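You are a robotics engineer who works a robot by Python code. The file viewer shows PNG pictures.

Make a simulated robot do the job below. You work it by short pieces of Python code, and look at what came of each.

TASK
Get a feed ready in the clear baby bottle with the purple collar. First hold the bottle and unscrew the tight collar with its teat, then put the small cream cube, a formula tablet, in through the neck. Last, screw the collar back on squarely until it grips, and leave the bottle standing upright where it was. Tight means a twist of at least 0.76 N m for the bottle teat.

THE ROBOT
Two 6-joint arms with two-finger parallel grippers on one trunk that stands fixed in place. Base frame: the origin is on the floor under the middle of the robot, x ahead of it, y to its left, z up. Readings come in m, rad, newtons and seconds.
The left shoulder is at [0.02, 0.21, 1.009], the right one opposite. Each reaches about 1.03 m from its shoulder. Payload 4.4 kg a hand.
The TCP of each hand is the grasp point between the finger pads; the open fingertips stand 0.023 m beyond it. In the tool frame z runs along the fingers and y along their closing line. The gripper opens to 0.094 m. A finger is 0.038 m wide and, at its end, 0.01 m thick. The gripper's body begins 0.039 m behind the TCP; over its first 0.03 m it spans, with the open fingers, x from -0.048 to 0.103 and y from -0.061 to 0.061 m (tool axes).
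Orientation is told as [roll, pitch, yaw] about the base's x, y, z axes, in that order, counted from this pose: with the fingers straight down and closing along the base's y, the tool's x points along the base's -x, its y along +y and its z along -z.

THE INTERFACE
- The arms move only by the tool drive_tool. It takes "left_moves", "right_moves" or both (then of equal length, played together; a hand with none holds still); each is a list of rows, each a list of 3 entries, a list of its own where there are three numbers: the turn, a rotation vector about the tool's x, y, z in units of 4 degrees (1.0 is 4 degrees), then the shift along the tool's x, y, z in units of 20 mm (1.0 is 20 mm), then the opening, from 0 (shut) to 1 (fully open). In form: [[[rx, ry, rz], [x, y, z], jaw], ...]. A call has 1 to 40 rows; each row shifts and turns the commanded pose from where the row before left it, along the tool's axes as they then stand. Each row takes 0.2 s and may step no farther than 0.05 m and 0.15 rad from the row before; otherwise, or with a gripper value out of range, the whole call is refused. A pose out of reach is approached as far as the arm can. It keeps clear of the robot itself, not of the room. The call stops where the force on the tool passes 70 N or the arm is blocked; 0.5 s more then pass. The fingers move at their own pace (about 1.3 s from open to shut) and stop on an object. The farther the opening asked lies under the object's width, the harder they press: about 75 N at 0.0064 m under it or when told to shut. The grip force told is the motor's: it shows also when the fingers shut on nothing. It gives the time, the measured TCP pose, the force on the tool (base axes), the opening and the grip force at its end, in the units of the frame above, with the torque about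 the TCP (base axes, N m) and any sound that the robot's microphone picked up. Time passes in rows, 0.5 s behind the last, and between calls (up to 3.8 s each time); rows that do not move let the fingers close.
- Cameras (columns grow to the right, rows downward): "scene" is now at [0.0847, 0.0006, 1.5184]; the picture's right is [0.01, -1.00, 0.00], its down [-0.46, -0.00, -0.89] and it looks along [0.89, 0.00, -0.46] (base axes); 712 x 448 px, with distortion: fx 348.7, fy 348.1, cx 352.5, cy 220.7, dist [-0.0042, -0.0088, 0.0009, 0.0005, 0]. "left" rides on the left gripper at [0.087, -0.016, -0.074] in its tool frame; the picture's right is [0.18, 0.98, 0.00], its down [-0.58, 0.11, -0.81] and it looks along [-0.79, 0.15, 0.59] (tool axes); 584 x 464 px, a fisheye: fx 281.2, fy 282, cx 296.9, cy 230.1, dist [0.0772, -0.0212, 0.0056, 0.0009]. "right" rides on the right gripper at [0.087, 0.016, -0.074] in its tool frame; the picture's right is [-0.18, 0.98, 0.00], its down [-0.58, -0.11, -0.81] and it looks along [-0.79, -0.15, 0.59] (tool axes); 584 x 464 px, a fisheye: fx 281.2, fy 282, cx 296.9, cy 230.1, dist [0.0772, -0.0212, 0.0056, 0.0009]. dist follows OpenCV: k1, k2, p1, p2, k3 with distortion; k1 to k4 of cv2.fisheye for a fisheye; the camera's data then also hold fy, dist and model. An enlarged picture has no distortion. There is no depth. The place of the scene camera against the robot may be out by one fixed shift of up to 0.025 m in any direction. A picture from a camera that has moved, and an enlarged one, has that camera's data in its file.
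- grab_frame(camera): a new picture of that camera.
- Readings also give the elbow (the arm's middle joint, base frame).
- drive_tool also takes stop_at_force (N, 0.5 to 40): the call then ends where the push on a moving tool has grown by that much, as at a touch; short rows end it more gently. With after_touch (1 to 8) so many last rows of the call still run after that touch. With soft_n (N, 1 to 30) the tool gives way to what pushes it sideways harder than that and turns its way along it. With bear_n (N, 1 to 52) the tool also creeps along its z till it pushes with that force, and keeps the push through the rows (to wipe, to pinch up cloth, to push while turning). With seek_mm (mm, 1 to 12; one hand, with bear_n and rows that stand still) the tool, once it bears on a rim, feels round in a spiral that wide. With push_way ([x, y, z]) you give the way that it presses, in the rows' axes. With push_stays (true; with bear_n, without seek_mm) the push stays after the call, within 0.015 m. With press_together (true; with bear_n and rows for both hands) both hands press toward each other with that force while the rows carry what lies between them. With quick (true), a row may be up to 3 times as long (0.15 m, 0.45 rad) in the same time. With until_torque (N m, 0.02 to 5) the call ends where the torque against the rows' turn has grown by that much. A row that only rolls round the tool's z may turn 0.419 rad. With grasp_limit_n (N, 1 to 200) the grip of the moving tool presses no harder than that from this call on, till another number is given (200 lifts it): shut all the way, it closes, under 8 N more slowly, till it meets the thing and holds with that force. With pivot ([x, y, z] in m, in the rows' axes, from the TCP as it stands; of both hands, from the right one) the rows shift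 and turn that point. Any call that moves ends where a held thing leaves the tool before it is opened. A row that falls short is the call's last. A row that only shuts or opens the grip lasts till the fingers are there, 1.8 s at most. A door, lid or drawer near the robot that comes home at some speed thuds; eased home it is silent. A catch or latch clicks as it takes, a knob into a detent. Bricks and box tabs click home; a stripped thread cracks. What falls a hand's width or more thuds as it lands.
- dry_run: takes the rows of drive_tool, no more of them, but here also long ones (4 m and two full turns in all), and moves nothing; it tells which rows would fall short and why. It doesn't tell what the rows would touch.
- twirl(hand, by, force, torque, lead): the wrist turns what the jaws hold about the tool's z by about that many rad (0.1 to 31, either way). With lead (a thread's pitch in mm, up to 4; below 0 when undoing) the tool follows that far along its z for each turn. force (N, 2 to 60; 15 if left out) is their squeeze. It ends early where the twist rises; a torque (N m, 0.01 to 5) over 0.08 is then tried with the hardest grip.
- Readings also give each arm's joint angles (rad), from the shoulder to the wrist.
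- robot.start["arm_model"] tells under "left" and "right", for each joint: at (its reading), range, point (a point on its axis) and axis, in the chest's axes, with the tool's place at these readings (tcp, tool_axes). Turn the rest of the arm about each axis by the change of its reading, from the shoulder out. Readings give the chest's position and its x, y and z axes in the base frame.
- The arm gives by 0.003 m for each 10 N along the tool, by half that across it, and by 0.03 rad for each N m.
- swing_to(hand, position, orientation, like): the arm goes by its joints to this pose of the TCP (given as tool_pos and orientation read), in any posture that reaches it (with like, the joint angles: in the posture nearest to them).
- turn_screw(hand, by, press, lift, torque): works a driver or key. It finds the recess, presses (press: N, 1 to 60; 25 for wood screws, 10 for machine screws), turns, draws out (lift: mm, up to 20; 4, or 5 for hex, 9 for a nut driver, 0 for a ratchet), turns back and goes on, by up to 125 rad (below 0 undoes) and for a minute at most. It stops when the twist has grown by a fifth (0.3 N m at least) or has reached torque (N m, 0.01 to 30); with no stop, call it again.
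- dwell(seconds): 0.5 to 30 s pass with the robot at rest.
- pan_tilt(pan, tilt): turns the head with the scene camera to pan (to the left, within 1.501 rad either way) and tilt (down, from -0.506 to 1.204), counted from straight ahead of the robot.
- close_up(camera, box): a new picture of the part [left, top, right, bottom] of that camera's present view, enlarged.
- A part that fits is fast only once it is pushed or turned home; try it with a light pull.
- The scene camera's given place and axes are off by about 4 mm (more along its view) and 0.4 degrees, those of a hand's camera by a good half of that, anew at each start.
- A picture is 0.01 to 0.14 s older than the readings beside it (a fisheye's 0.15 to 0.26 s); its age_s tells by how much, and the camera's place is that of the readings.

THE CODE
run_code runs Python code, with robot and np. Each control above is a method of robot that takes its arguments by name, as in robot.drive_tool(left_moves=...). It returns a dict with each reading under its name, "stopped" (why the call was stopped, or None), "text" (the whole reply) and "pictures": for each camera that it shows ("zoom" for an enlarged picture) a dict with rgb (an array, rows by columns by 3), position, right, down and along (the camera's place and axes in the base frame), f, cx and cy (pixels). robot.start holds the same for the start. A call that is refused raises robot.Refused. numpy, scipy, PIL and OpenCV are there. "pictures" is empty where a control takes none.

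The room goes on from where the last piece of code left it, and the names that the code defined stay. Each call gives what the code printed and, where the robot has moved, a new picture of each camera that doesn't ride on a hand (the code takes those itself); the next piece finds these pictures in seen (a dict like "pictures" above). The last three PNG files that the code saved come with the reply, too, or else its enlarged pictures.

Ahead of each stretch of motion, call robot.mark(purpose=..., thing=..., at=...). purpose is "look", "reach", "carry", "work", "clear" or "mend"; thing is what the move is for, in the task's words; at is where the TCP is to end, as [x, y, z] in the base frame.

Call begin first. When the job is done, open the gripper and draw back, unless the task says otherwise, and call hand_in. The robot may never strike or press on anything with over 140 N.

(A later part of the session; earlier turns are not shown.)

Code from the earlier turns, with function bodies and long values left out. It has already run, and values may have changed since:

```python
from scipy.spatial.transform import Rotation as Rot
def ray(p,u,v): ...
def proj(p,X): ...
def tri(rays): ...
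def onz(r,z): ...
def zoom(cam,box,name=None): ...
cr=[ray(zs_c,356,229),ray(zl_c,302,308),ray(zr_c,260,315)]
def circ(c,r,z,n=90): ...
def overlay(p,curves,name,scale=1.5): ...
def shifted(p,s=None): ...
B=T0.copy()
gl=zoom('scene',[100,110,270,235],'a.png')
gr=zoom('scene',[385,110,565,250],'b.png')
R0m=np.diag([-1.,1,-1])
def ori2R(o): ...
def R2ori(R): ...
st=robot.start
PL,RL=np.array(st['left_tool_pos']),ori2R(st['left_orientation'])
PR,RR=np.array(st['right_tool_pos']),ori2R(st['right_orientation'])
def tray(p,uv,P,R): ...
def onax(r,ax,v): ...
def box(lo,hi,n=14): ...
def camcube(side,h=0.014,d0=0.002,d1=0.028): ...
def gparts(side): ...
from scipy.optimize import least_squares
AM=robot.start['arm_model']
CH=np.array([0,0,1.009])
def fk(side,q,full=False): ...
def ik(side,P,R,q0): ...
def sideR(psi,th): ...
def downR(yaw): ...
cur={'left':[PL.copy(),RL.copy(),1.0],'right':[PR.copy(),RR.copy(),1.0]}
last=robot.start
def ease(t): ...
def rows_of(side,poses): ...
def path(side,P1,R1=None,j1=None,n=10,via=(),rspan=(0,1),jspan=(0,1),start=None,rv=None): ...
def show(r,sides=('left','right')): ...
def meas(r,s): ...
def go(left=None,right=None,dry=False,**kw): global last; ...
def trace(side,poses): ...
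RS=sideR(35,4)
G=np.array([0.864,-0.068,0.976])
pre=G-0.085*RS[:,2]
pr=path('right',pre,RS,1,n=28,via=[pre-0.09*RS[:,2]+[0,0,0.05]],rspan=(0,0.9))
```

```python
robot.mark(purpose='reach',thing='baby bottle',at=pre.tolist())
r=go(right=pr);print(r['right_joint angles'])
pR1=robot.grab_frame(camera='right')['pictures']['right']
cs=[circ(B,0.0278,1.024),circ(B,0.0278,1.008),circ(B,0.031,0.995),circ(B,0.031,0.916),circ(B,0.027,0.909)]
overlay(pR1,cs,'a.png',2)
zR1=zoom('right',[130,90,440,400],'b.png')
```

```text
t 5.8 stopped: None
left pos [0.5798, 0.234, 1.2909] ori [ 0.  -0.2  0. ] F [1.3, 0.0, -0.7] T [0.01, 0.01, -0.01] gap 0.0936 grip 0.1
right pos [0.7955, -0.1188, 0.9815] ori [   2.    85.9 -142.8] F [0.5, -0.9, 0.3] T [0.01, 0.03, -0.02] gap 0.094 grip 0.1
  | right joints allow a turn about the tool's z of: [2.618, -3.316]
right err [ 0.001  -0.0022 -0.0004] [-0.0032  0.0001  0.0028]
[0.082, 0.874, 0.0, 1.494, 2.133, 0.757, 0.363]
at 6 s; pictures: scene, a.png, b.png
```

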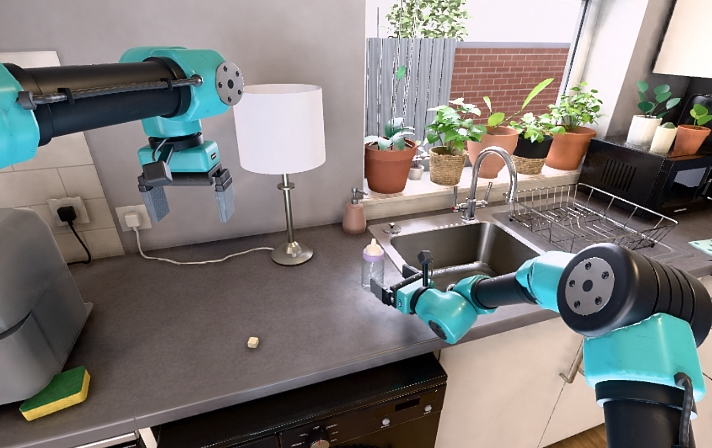

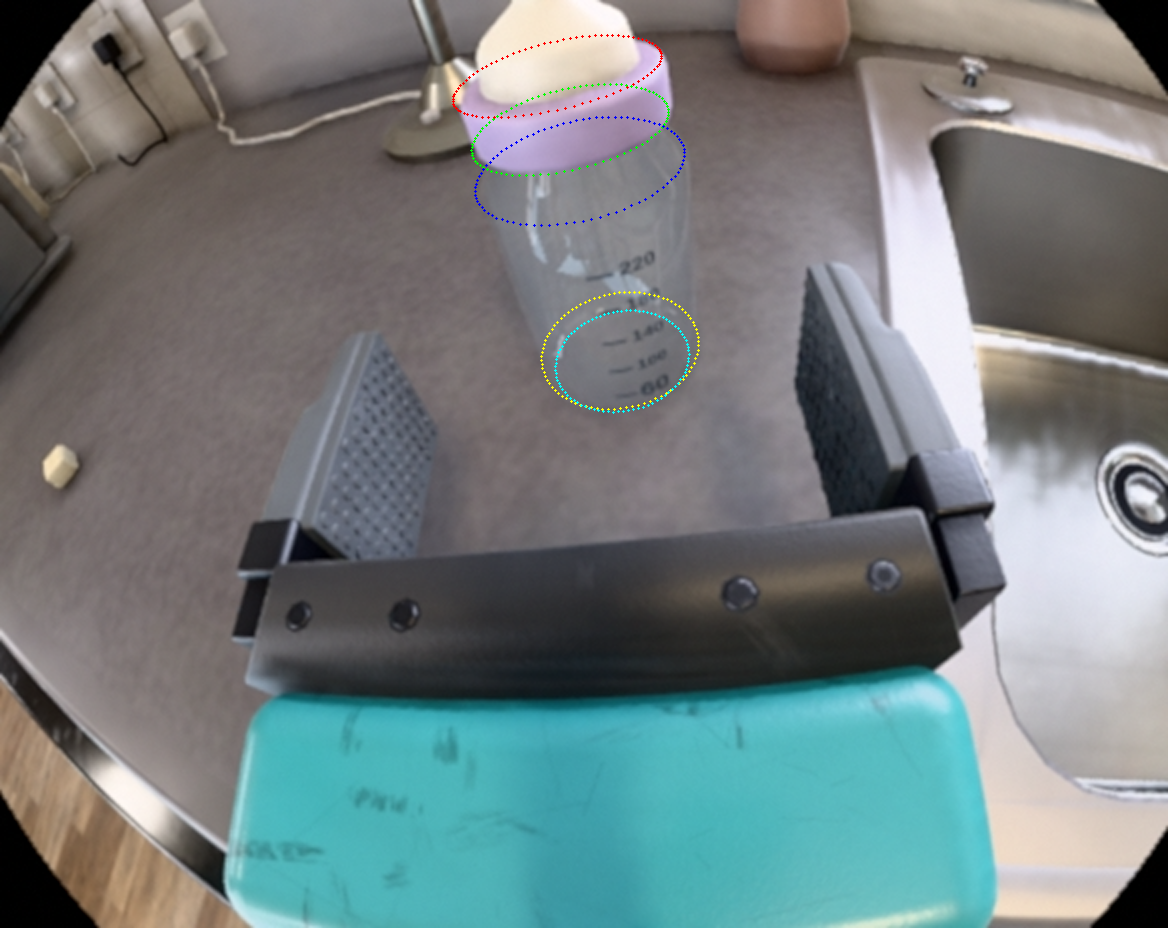

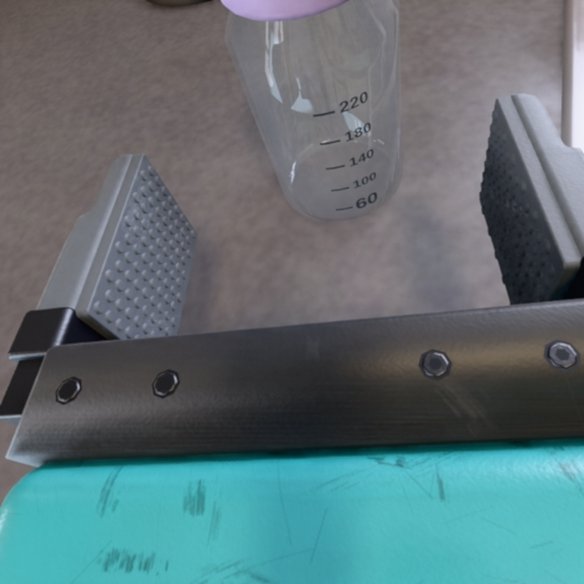

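```python
zR2=zoom('right',[180,0,400,220])
zR3=zoom('right',[8,210,56,258],'c.png')
B=np.array([0.865,-0.0695,0])
cs=[circ(B,0.0276,1.023),circ(B,0.0276,1.0085),circ(B,0.031,0.995),circ(B,0.031,0.916),circ(B,0.027,0.909)]
overlay(zR2,cs,'a.png',2)
zz=zoom('scene',[340,225,520,355],'b.png')
```

```text
at 6 s; pictures: c.png, a.png, b.png
```

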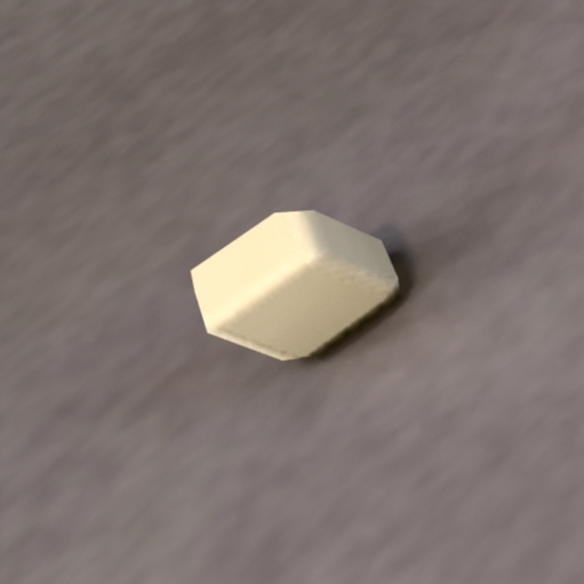

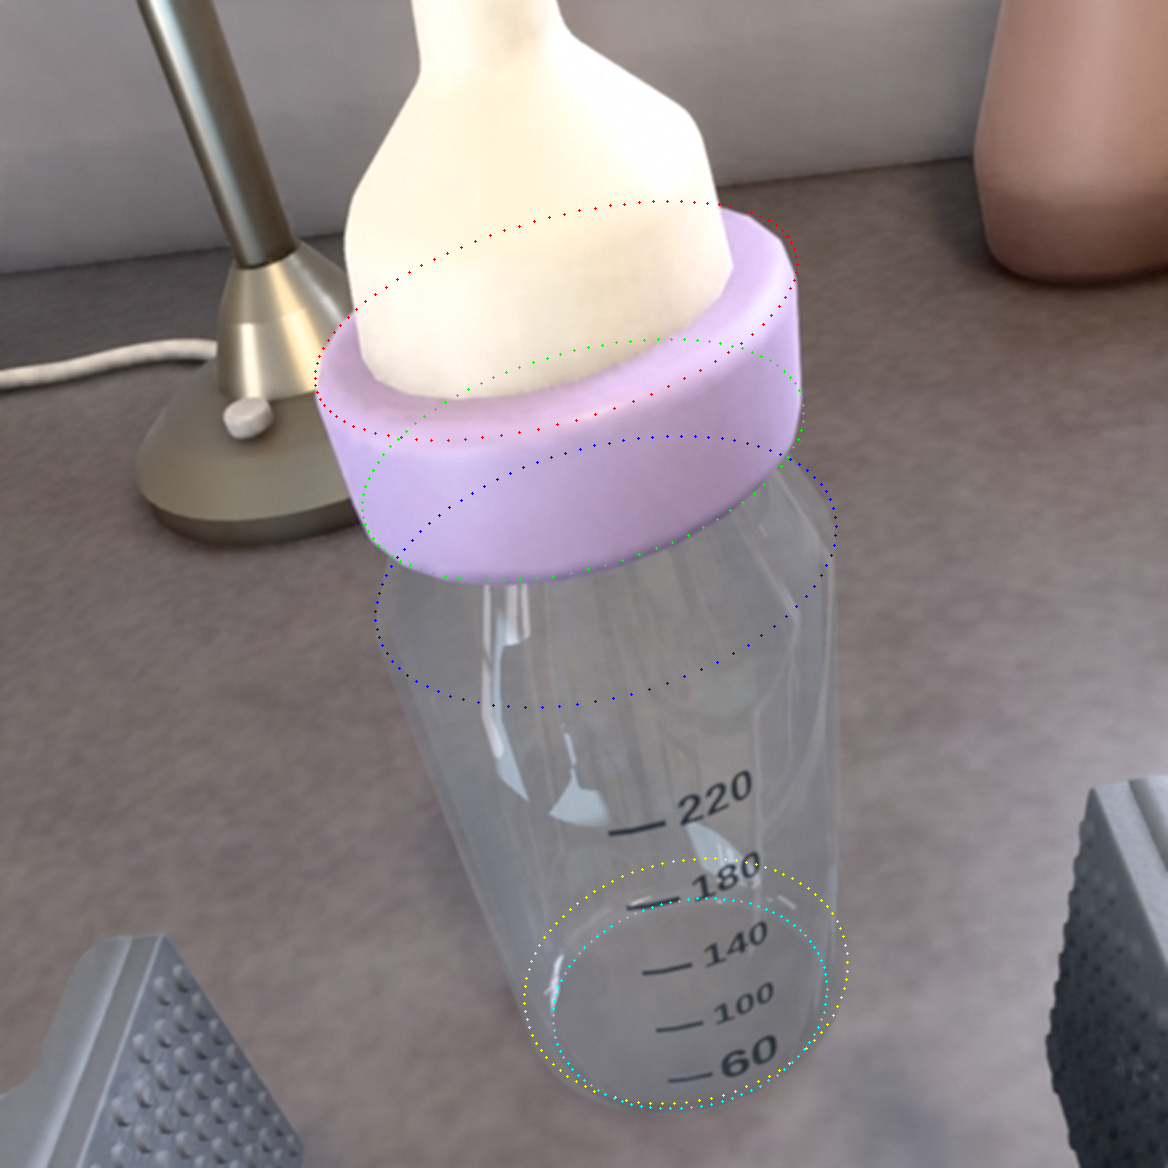

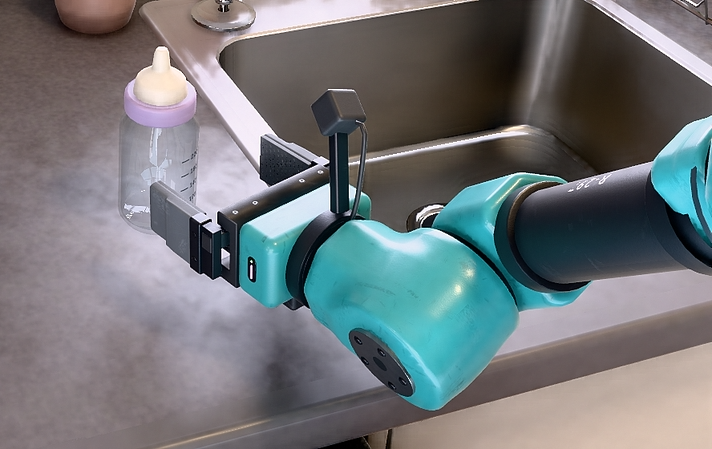

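```python
q=np.array(last['right_joint angles']);P,R,pts,axs=fk('right',q,True)
print(P);print(np.array(pts));print(np.array(axs))
overlay(shifted(zz),[np.array([pts[5]+axs[5]*t for t in np.arange(-0.12,0.121,0.01)]),np.array([pts[4]+axs[4]*t for t in np.arange(0,0.26,0.01)]),np.array([P-R[:,2]*t for t in np.arange(0,0.18,0.01)])],'a.png')
for psi in (25,30,35):
  R=sideR(psi,4)
  for b in ([0.865,-0.0695,0.976],[0.72,-0.03,0.976]):
    q2,e=ik('right',np.array(b)-0.008*R[:,2],R,q);_,_,pt,ax=fk('right',q2,True);print(psi,b,np.round(q2,2),pt[5],ax[5])
print(tri([ray(zR3,295,286),cr[1]]),tri([ray(zR3,295,286),cr[2]]),tri([ray(zR3,295,286),cr[1],cr[2]]))
```

```text
[ 0.7955 -0.1178  0.9826]
[[ 0.02   -0.1484  0.8413]
 [ 0.02   -0.2096  1.009 ]
 [ 0.1272 -0.2488  1.0905]
 [ 0.4037 -0.3313  1.2505]
 [ 0.5155 -0.3207  1.1946]
 [ 0.6513 -0.2196  0.9952]
 [ 0.7083 -0.1794  0.9903]]
[[ 0.      0.3429 -0.9394]
 [ 0.0818  0.9363  0.3418]
 [ 0.      0.      0.    ]
 [ 0.0818  0.9363  0.3418]
 [ 0.6963  0.1916 -0.6918]
 [ 0.5597 -0.7483  0.356 ]
 [ 0.8147  0.5755 -0.0713]]
25 [0.865, -0.0695, 0.976] [0.01 0.99 0.   1.35 2.48 0.66 0.15] [ 0.6977 -0.1475  0.9889] [ 0.4273 -0.8925  0.1447]
25 [0.72, -0.03, 0.976] [-0.04  0.84  0.    1.89  2.73  0.98 -0.16] [ 0.5527 -0.108   0.9889] [ 0.4072 -0.8996 -0.158 ]
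30 [0.865, -0.0695, 0.976] [0.01 1.   0.   1.3  2.28 0.64 0.32] [ 0.7052 -0.1618  0.9889] [ 0.4941 -0.8126  0.3091]
30 [0.72, -0.03, 0.976] [-0.03  0.84  0.    1.85  2.59  0.93 -0.07] [ 0.5602 -0.1223  0.9889] [ 0.4945 -0.8664 -0.0702]
35 [0.865, -0.0695, 0.976] [0.01 1.   0.   1.24 2.09 0.65 0.48] [ 0.7138 -0.1754  0.9889] [ 0.5344 -0.7067  0.4638]
35 [0.72, -0.03, 0.976] [-0.02  0.84  0.    1.8   2.44  0.89  0.03] [ 0.5688 -0.1359  0.9889] [ 0.5751 -0.8175  0.0318]
(array([0.6523, 0.2069, 0.9153]), [0.0007, 0.0007]) (array([0.654 , 0.2064, 0.9168]), [0.0012, 0.0012]) (array([0.6531, 0.2068, 0.9163]), [0.0006, 0.0018, 0.0021])
at 6 s; pictures: a.png
```

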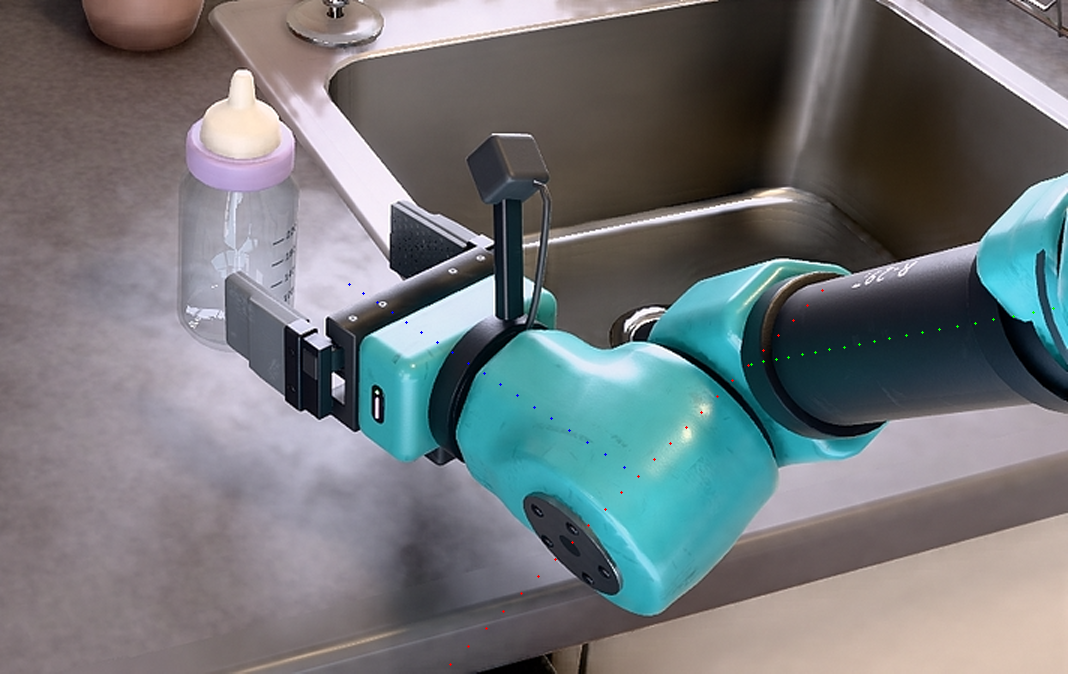

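```python
def sync(s): cur[s][0],cur[s][1]=meas(last,s)
sync('right')
B0=np.array([0.8647,-0.0692])
RS=sideR(32,4)
G=np.r_[B0,0.9745]-0.007*RS[:,2]
robot.mark(purpose='reach',thing='baby bottle',at=G.tolist())
pr=path('right',G,RS,1,n=8)
r=go(right=pr+[(G,RS,1),(G,RS,0.0)],grasp_limit_n=50)
p=robot.grab_frame(camera='right')['pictures']['right']
overlay(p,cs,'a.png',2)
```

```text
t 9.4 stopped: None
left pos [0.5798, 0.234, 1.2909] ori [ 0.  -0.2  0. ] F [-0.7, 1.1, -0.1] T [0.01, 0.03, -0.03] gap 0.0936 grip 0.1
right pos [0.8596, -0.0703, 0.9756] ori [  -3.2   86.1 -151.1] F [0.1, 0.0, 0.0] T [0.04, 0.0, 0.01] gap 0.0586 grip 43.1
  | right joints allow a turn about the tool's z of: [2.618, -3.316]
right err [0.0008 0.0026 0.0006] [0.0038 0.0011 0.001 ]
at 9 s; pictures: scene, a.png
```

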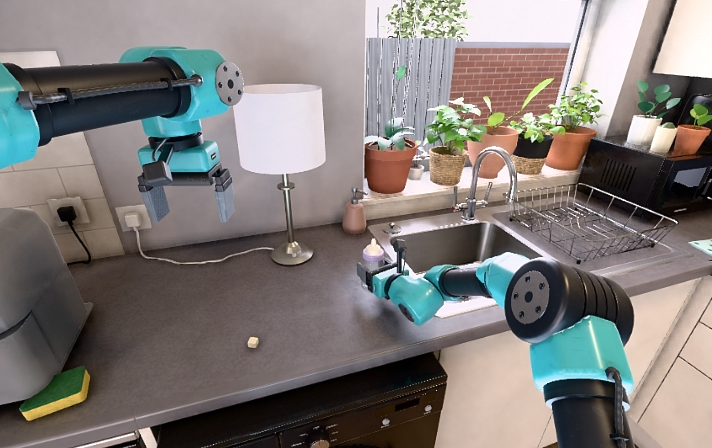

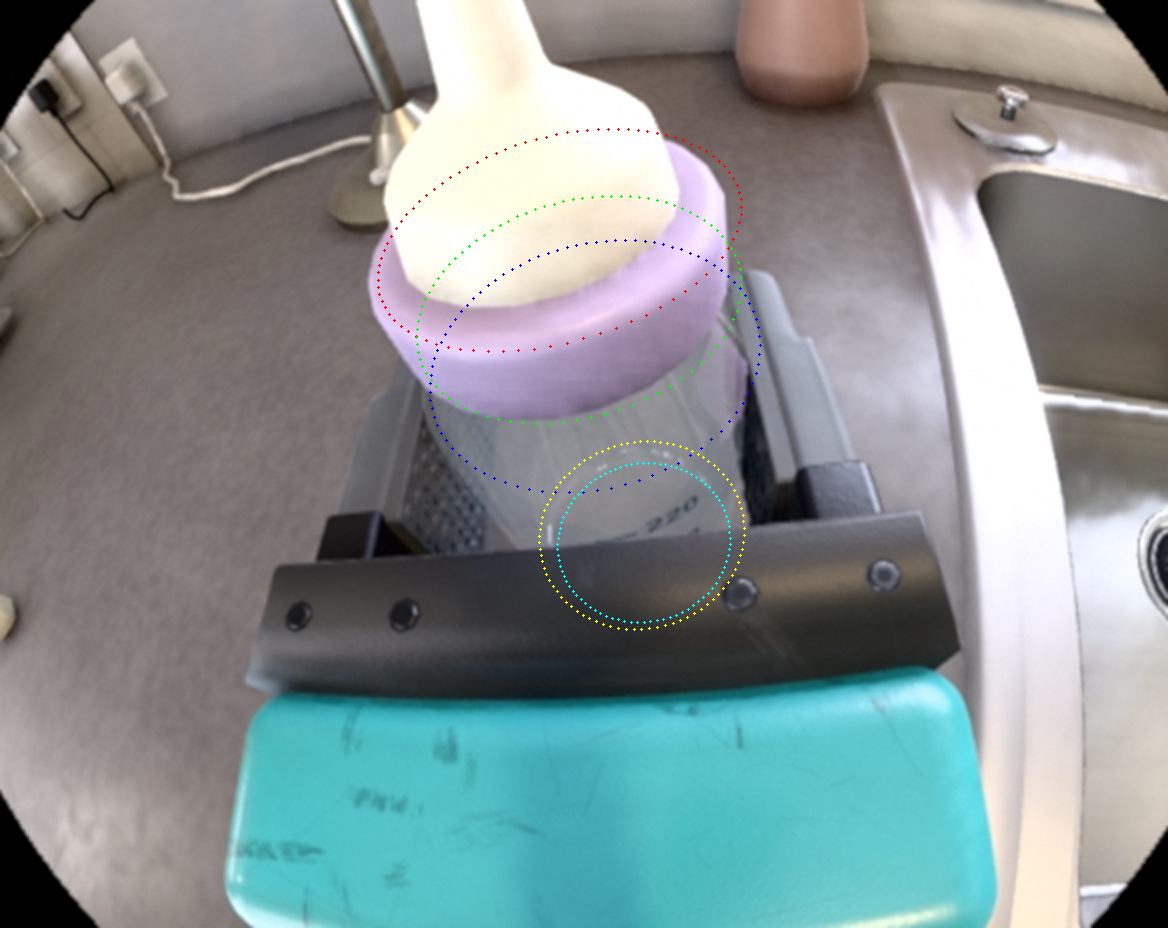

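```python
Gm,RGm=meas(last,'right')
# undo the sync: the commanded pose persists between calls
cur['right'][0]=cur['right'][0]+np.array([0.0,0.0022,0.0004])
cur['right'][1]=Rot.from_rotvec([0.003,0,-0.001]).as_matrix()@cur['right'][1]
Gc,RGc=cur['right'][0].copy(),cur['right'][1].copy()
zR4=zoom('right',[160,30,400,270])
Bh=(Gm+0.0075*RGm[:,2])[:2];print(Bh)
overlay(zR4,[circ(Bh,0.0272,1.0235),circ(Bh,0.0272,1.0085),circ(Bh,0.0305,0.995)],'a.png',2)
W=np.array([0.715,-0.025])
GW=Gc+np.r_[W-Bh,0]
n=28
pr=path('right',GW,n=18,via=[Gc+[0,0,0.035],GW+[0,0,0.035]]);pr+=[pr[-1]]*(n-len(pr))
HL=np.r_[W,1.105]
pl=path('left',HL,downR(-190),0.8,n=n,via=[HL+[0,0,0.12]],rv=[0,0,np.radians(-190)])
pl=[(p,downR(np.degrees(R2ori(r)[2])),j) for p,r,j in pl]
print(max(np.linalg.norm(r[0]) for r in rows_of('left',pl))*np.radians(4))
trace('left',pl[::3])
go(left=pl,right=pr,dry=True);
```

```text
[ 0.8659 -0.0663]
0.15203859397314387
[0.581 0.232 1.29 ] [-0.35  0.35  0.    1.36 -0.33  1.56  0.31] 0.0 wrist [0.581 0.232 1.467] elb [0.21 0.29 1.43]
[0.593 0.209 1.284] [-0.38  0.39  0.    1.34 -0.32  1.55  0.09] 0.0 wrist [0.593 0.209 1.461] elb [0.22 0.28 1.43]
[0.616 0.164 1.27 ] [-0.42  0.47  0.    1.28 -0.32  1.54 -0.2 ] 0.0 wrist [0.616 0.164 1.447] elb [0.25 0.25 1.42]
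[0.646 0.108 1.249] [-0.46  0.58  0.    1.19 -0.31  1.54 -0.56] 0.0 wrist [0.645 0.108 1.426] elb [0.28 0.21 1.4 ]
[0.673 0.055 1.222] [-0.5   0.7   0.    1.09 -0.31  1.53 -0.97] 0.0 wrist [0.673 0.055 1.399] elb [0.31 0.17 1.38]
[0.695 0.014 1.19 ] [-0.52  0.8   0.    1.01 -0.3   1.51 -1.4 ] 0.0 wrist [0.695 0.014 1.367] elb [0.34 0.14 1.35]
[ 0.708 -0.011  1.158] [-0.52  0.86  0.    0.99 -0.3   1.48 -1.82] 0.0 wrist [ 0.708 -0.011  1.335] elb [0.35 0.12 1.33]
[ 0.713 -0.022  1.131] [-0.52  0.89  0.    1.01 -0.31  1.43 -2.19] 0.0 wrist [ 0.713 -0.022  1.308] elb [0.36 0.12 1.32]
[ 0.715 -0.025  1.112] [-0.52  0.9   0.    1.04 -0.31  1.39 -2.49] 0.0 wrist [ 0.715 -0.025  1.289] elb [0.36 0.12 1.32]
[ 0.715 -0.025  1.105] [-0.51  0.9   0.    1.05 -0.31  1.37 -2.71] 0.0 wrist [ 0.715 -0.025  1.282] elb [0.36 0.12 1.32]
every row is in reach
at 9 s; pictures: scene, a.png
```

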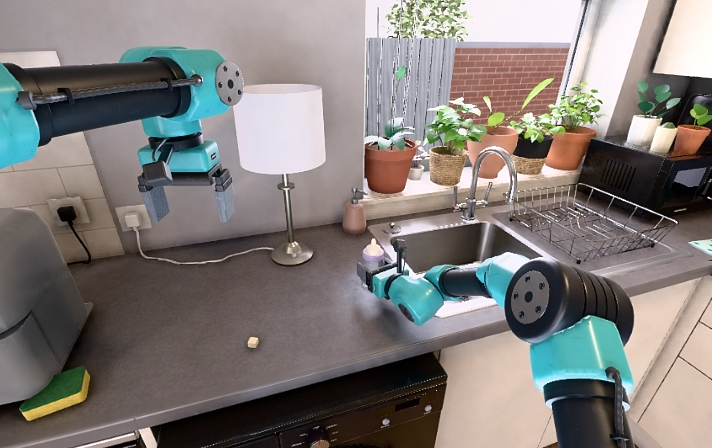

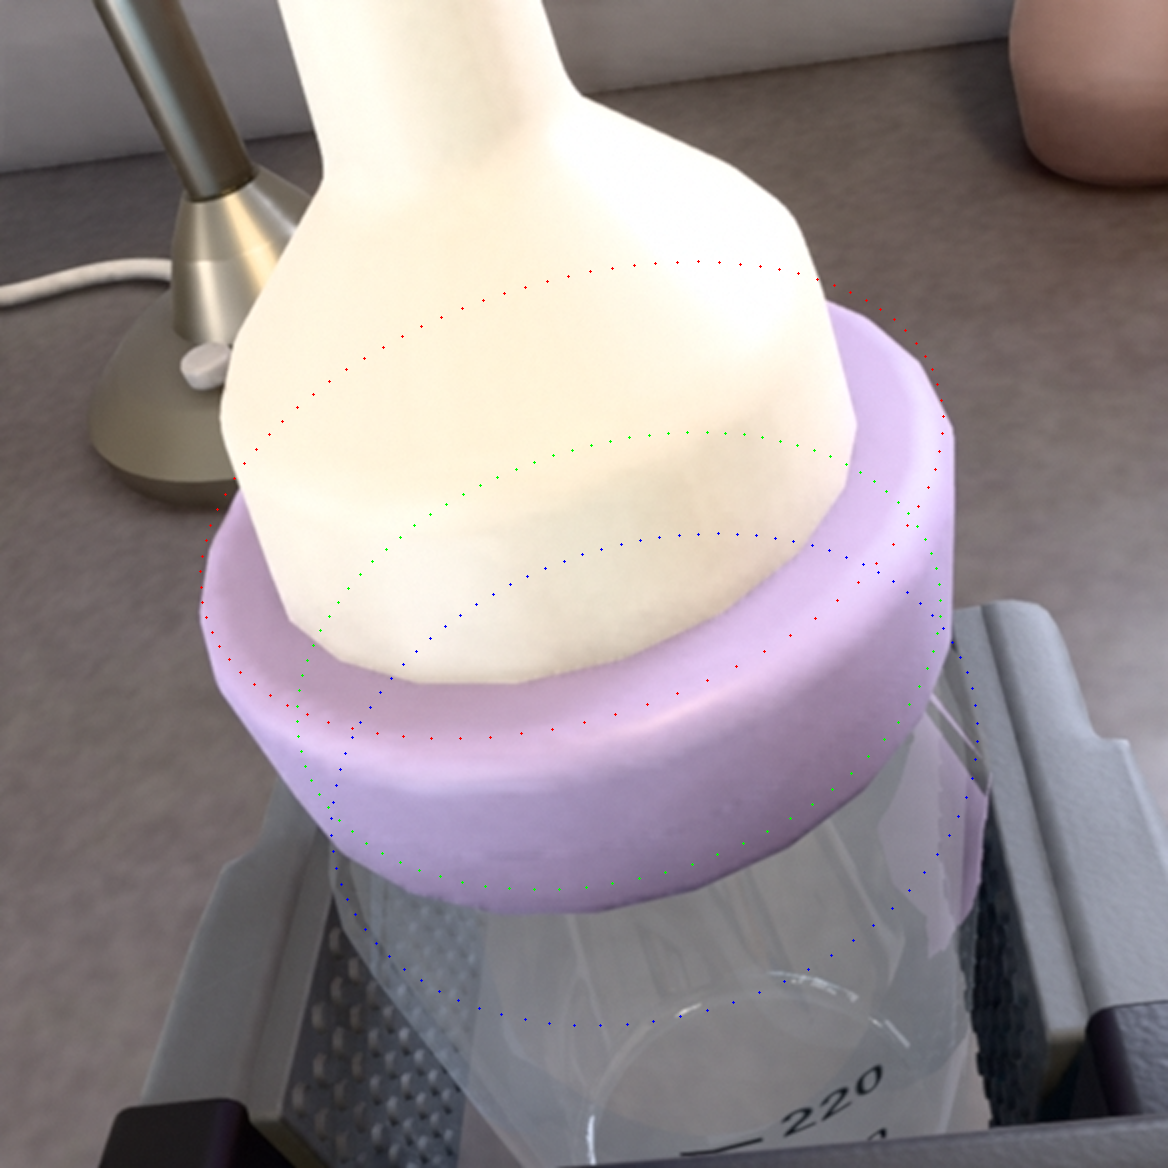

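```python
Bh=(Gm+0.006*RGm[:,2])[:2]
GW=Gc+np.r_[W-Bh,0]
n=30
pr=path('right',GW,n=18,via=[Gc+[0,0,0.035],GW+[0,0,0.035]]);pr+=[pr[-1]]*(n-len(pr))
pl=path('left',HL,downR(-190),0.8,n=n,via=[HL+[0,0,0.12]],rv=[0,0,np.radians(-190)])
pl=[(p,downR(np.degrees(R2ori(r)[2])),j) for p,r,j in pl]
robot.mark(purpose='carry',thing='baby bottle',at=GW.tolist())
r=go(left=pl,right=pr)
pL=robot.grab_frame(camera='left')['pictures']['left']
Pm,Rm=meas(r,'right');Bw=(Pm+0.006*Rm[:,2])[:2];print(Bw)
cs=[circ(Bw,0.0272,1.0225),circ(Bw,0.0272,1.008),circ(Bw,0.0305,0.995),circ(Bw,0.003,1.06)]
overlay(pL,cs,'a.png',2)
zz=zoom('scene',[280,200,480,370],'b.png')
```

```text
t 15.9 stopped: None
left pos [0.7121, -0.0264, 1.1058] ori [ -0.1  -0.1 169.7] F [0.7, 0.2, 0.2] T [0.02, -0.02, 0.03] gap 0.076 grip 0.1
right pos [0.7089, -0.0302, 0.9749] ori [  -2.9   86.1 -150.9] F [0.4, -1.5, -0.8] T [0.01, -0.02, -0.03] gap 0.0586 grip 43.1
  | left joints allow a turn about the tool's z of: [0.175, -5.585]
  | right joints allow a turn about the tool's z of: [2.967, -2.967]
left err [-0.0029 -0.0014  0.0008] [ 0.0012  0.0008 -0.0051]
right err [-0.0002 -0.0016 -0.0005] [0.001 0.    0.001]
[ 0.714 -0.027]
at 16 s; pictures: scene, a.png, b.png
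```

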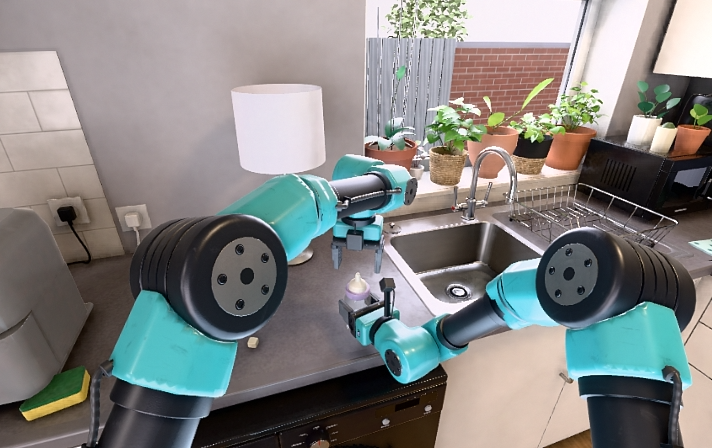

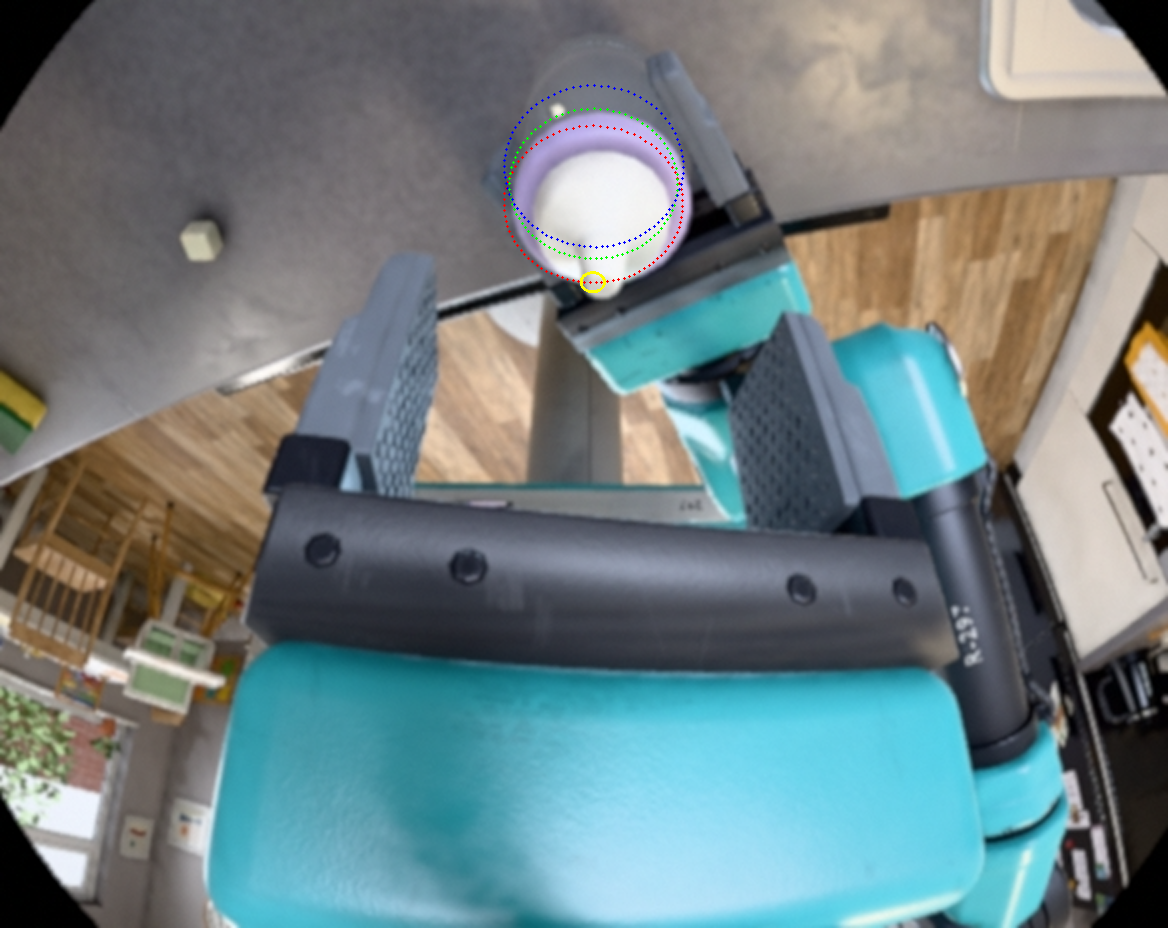

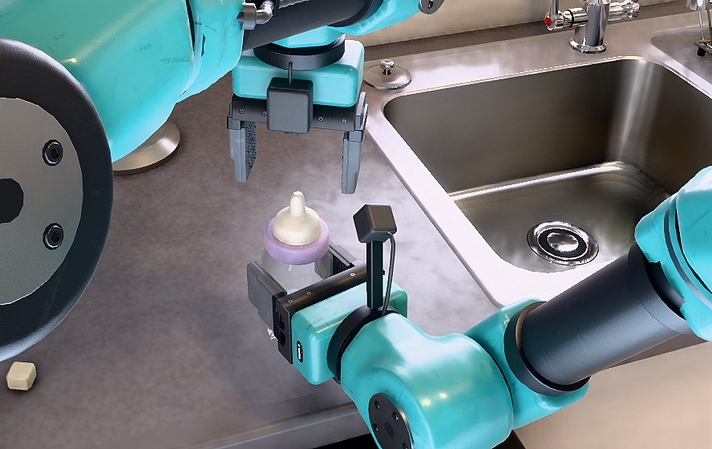

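```python
zs5=zoom('scene',[318,215,400,310])
zl5=zoom('left',[170,20,430,280])
PLm,RLm=meas(last,'left')
def fing(g): return [box([-.019,g/2,-.023],[.019,g/2+.01,.023]),box([-.019,-g/2-.01,-.023],[.019,-g/2,.023])]
Bw=np.array([0.7135,-0.029])
cs=[circ(Bw,0.0272,1.0225),circ(Bw,0.0272,1.008),circ(Bw,0.003,1.06)]+[PLm+g@RLm.T for g in fing(0.076)]
overlay(shifted(zs5),cs,'a.png',2);overlay(zl5,cs,'b.png',2)
```

```text
at 16 s; pictures: a.png, b.png
```

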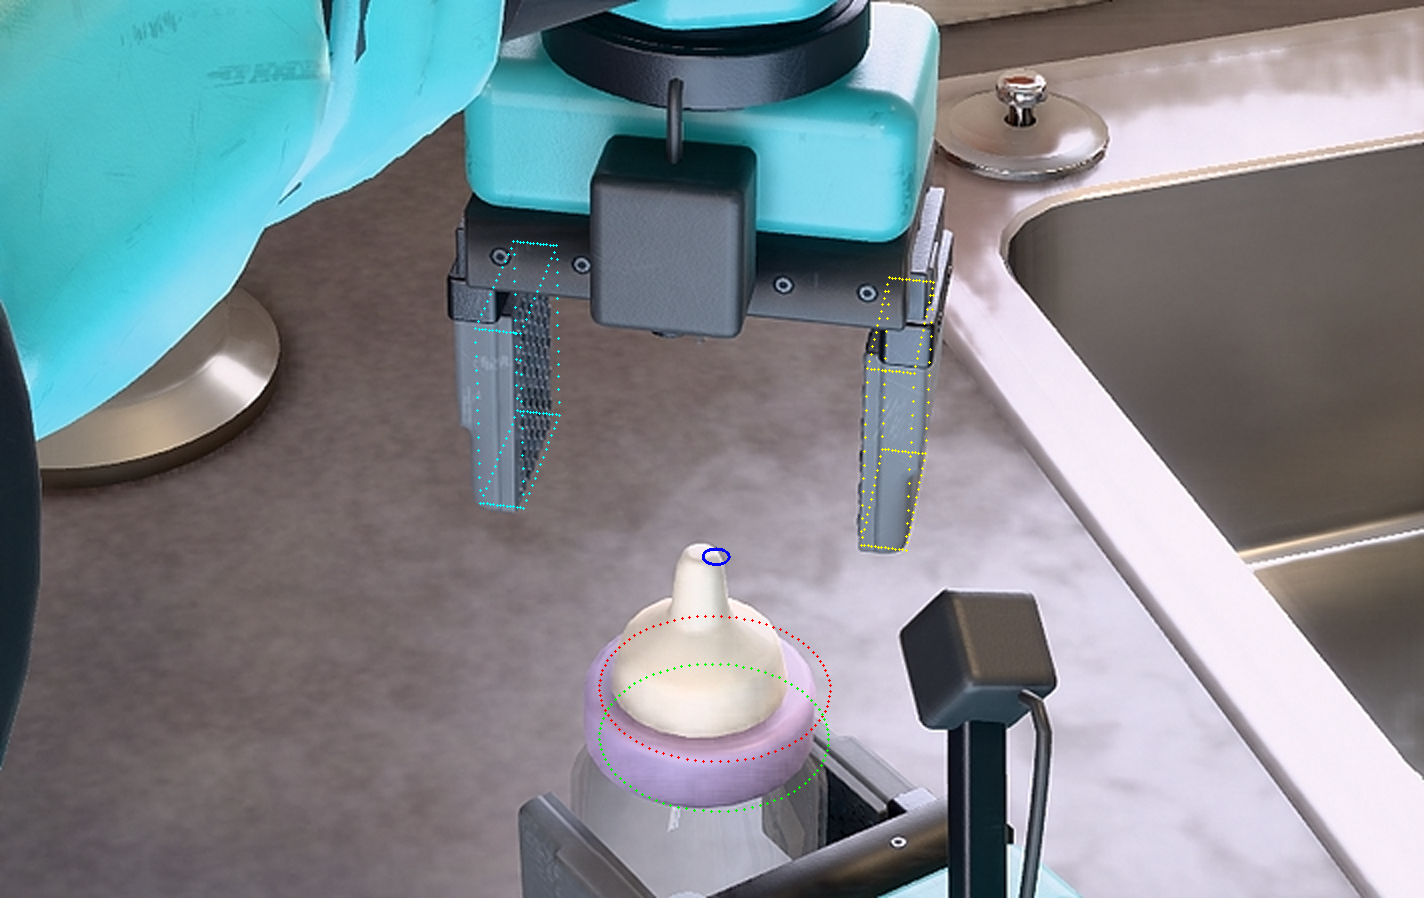

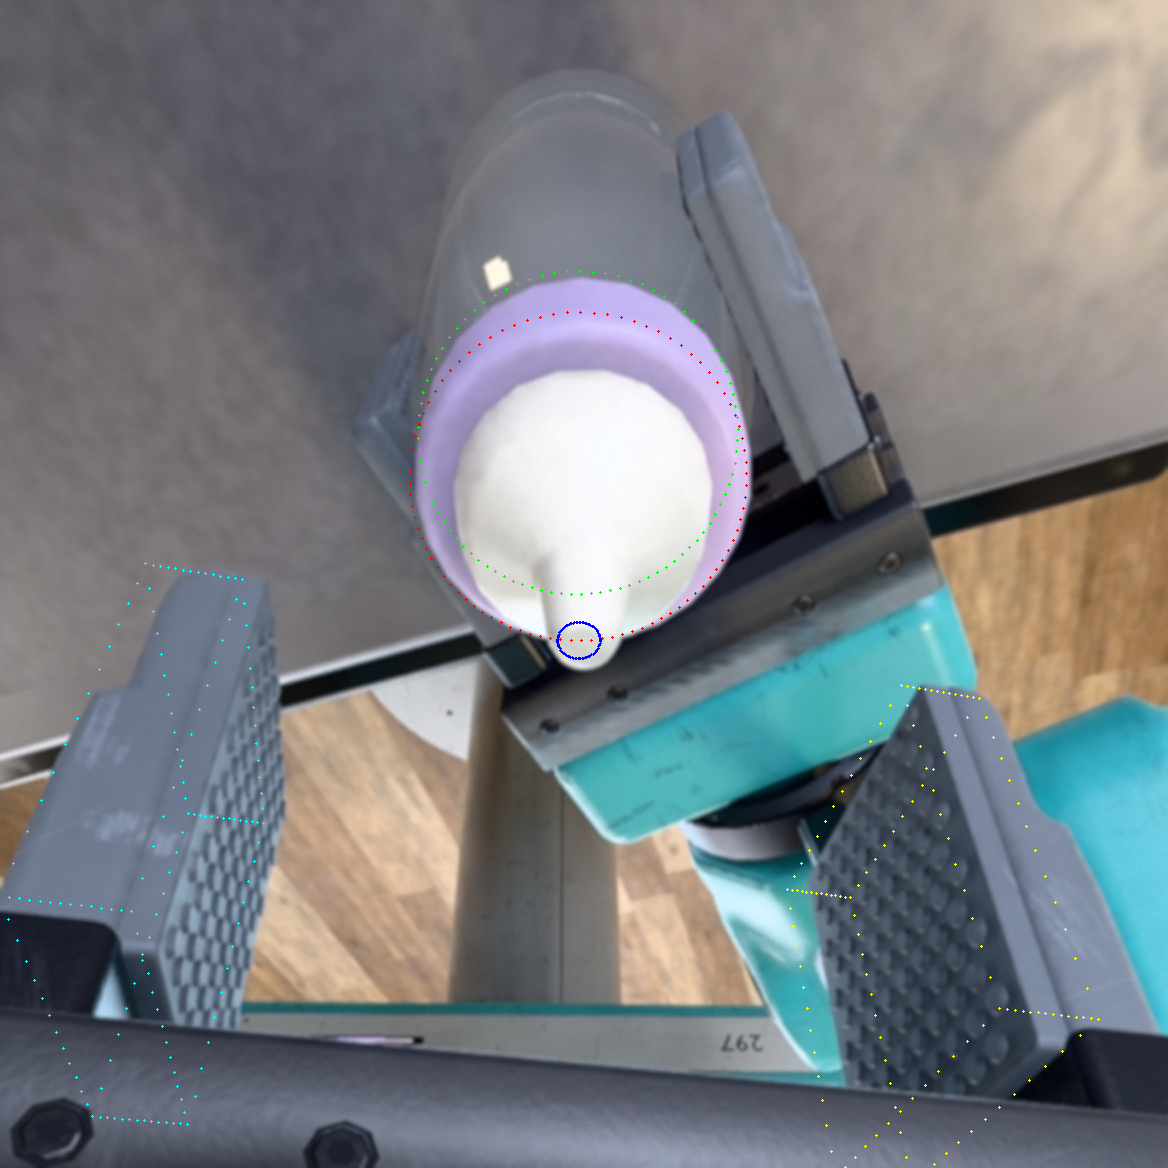

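```python
cur['left'][0]=PLm.copy()+[0.0005,0,0]
CL=np.array([0.714,-0.0265,1.0345])
robot.mark(purpose='reach',thing='purple collar',at=CL.tolist())
pl=path('left',CL,None,0.72,n=10)
go(left=pl,dry=True)
r=go(left=pl)
PLm,RLm=meas(last,'left')
zs5=zoom('scene',[323,245,400,320])
zl5=zoom('left',[160,70,440,350])
zr5=zoom('right',[130,0,430,300])
cs=[circ(PLm,0.0272,1.0245),circ(PLm,0.0272,1.010),circ(PLm,0.003,1.062)]+[PLm+g@RLm.T for g in fing(last['left_finger_gap'])]
overlay(shifted(zs5),cs,'a.png',2);overlay(zl5,cs,'b.png',2);overlay(zr5,cs,'c.png',2)
```

```text
every row is in reach
t 18.3 stopped: None
left pos [0.7121, -0.0264, 1.0343] ori [ -0.2  -0.2 169.7] F [0.4, 1.1, -0.5] T [0.02, -0.01, 0.0] gap 0.0691 grip 0.0
right pos [0.7089, -0.0302, 0.9749] ori [  -2.9   86.1 -150.9] F [-0.4, 0.3, -0.9] T [0.0, 0.01, 0.0] gap 0.0586 grip 43.0
  | left joints allow a turn about the tool's z of: [0.175, -5.585]
left err [-0.0019  0.0001 -0.0002] [ 0.0037  0.0034 -0.0051]
at 18 s; pictures: scene, a.png, b.png, c.png
```

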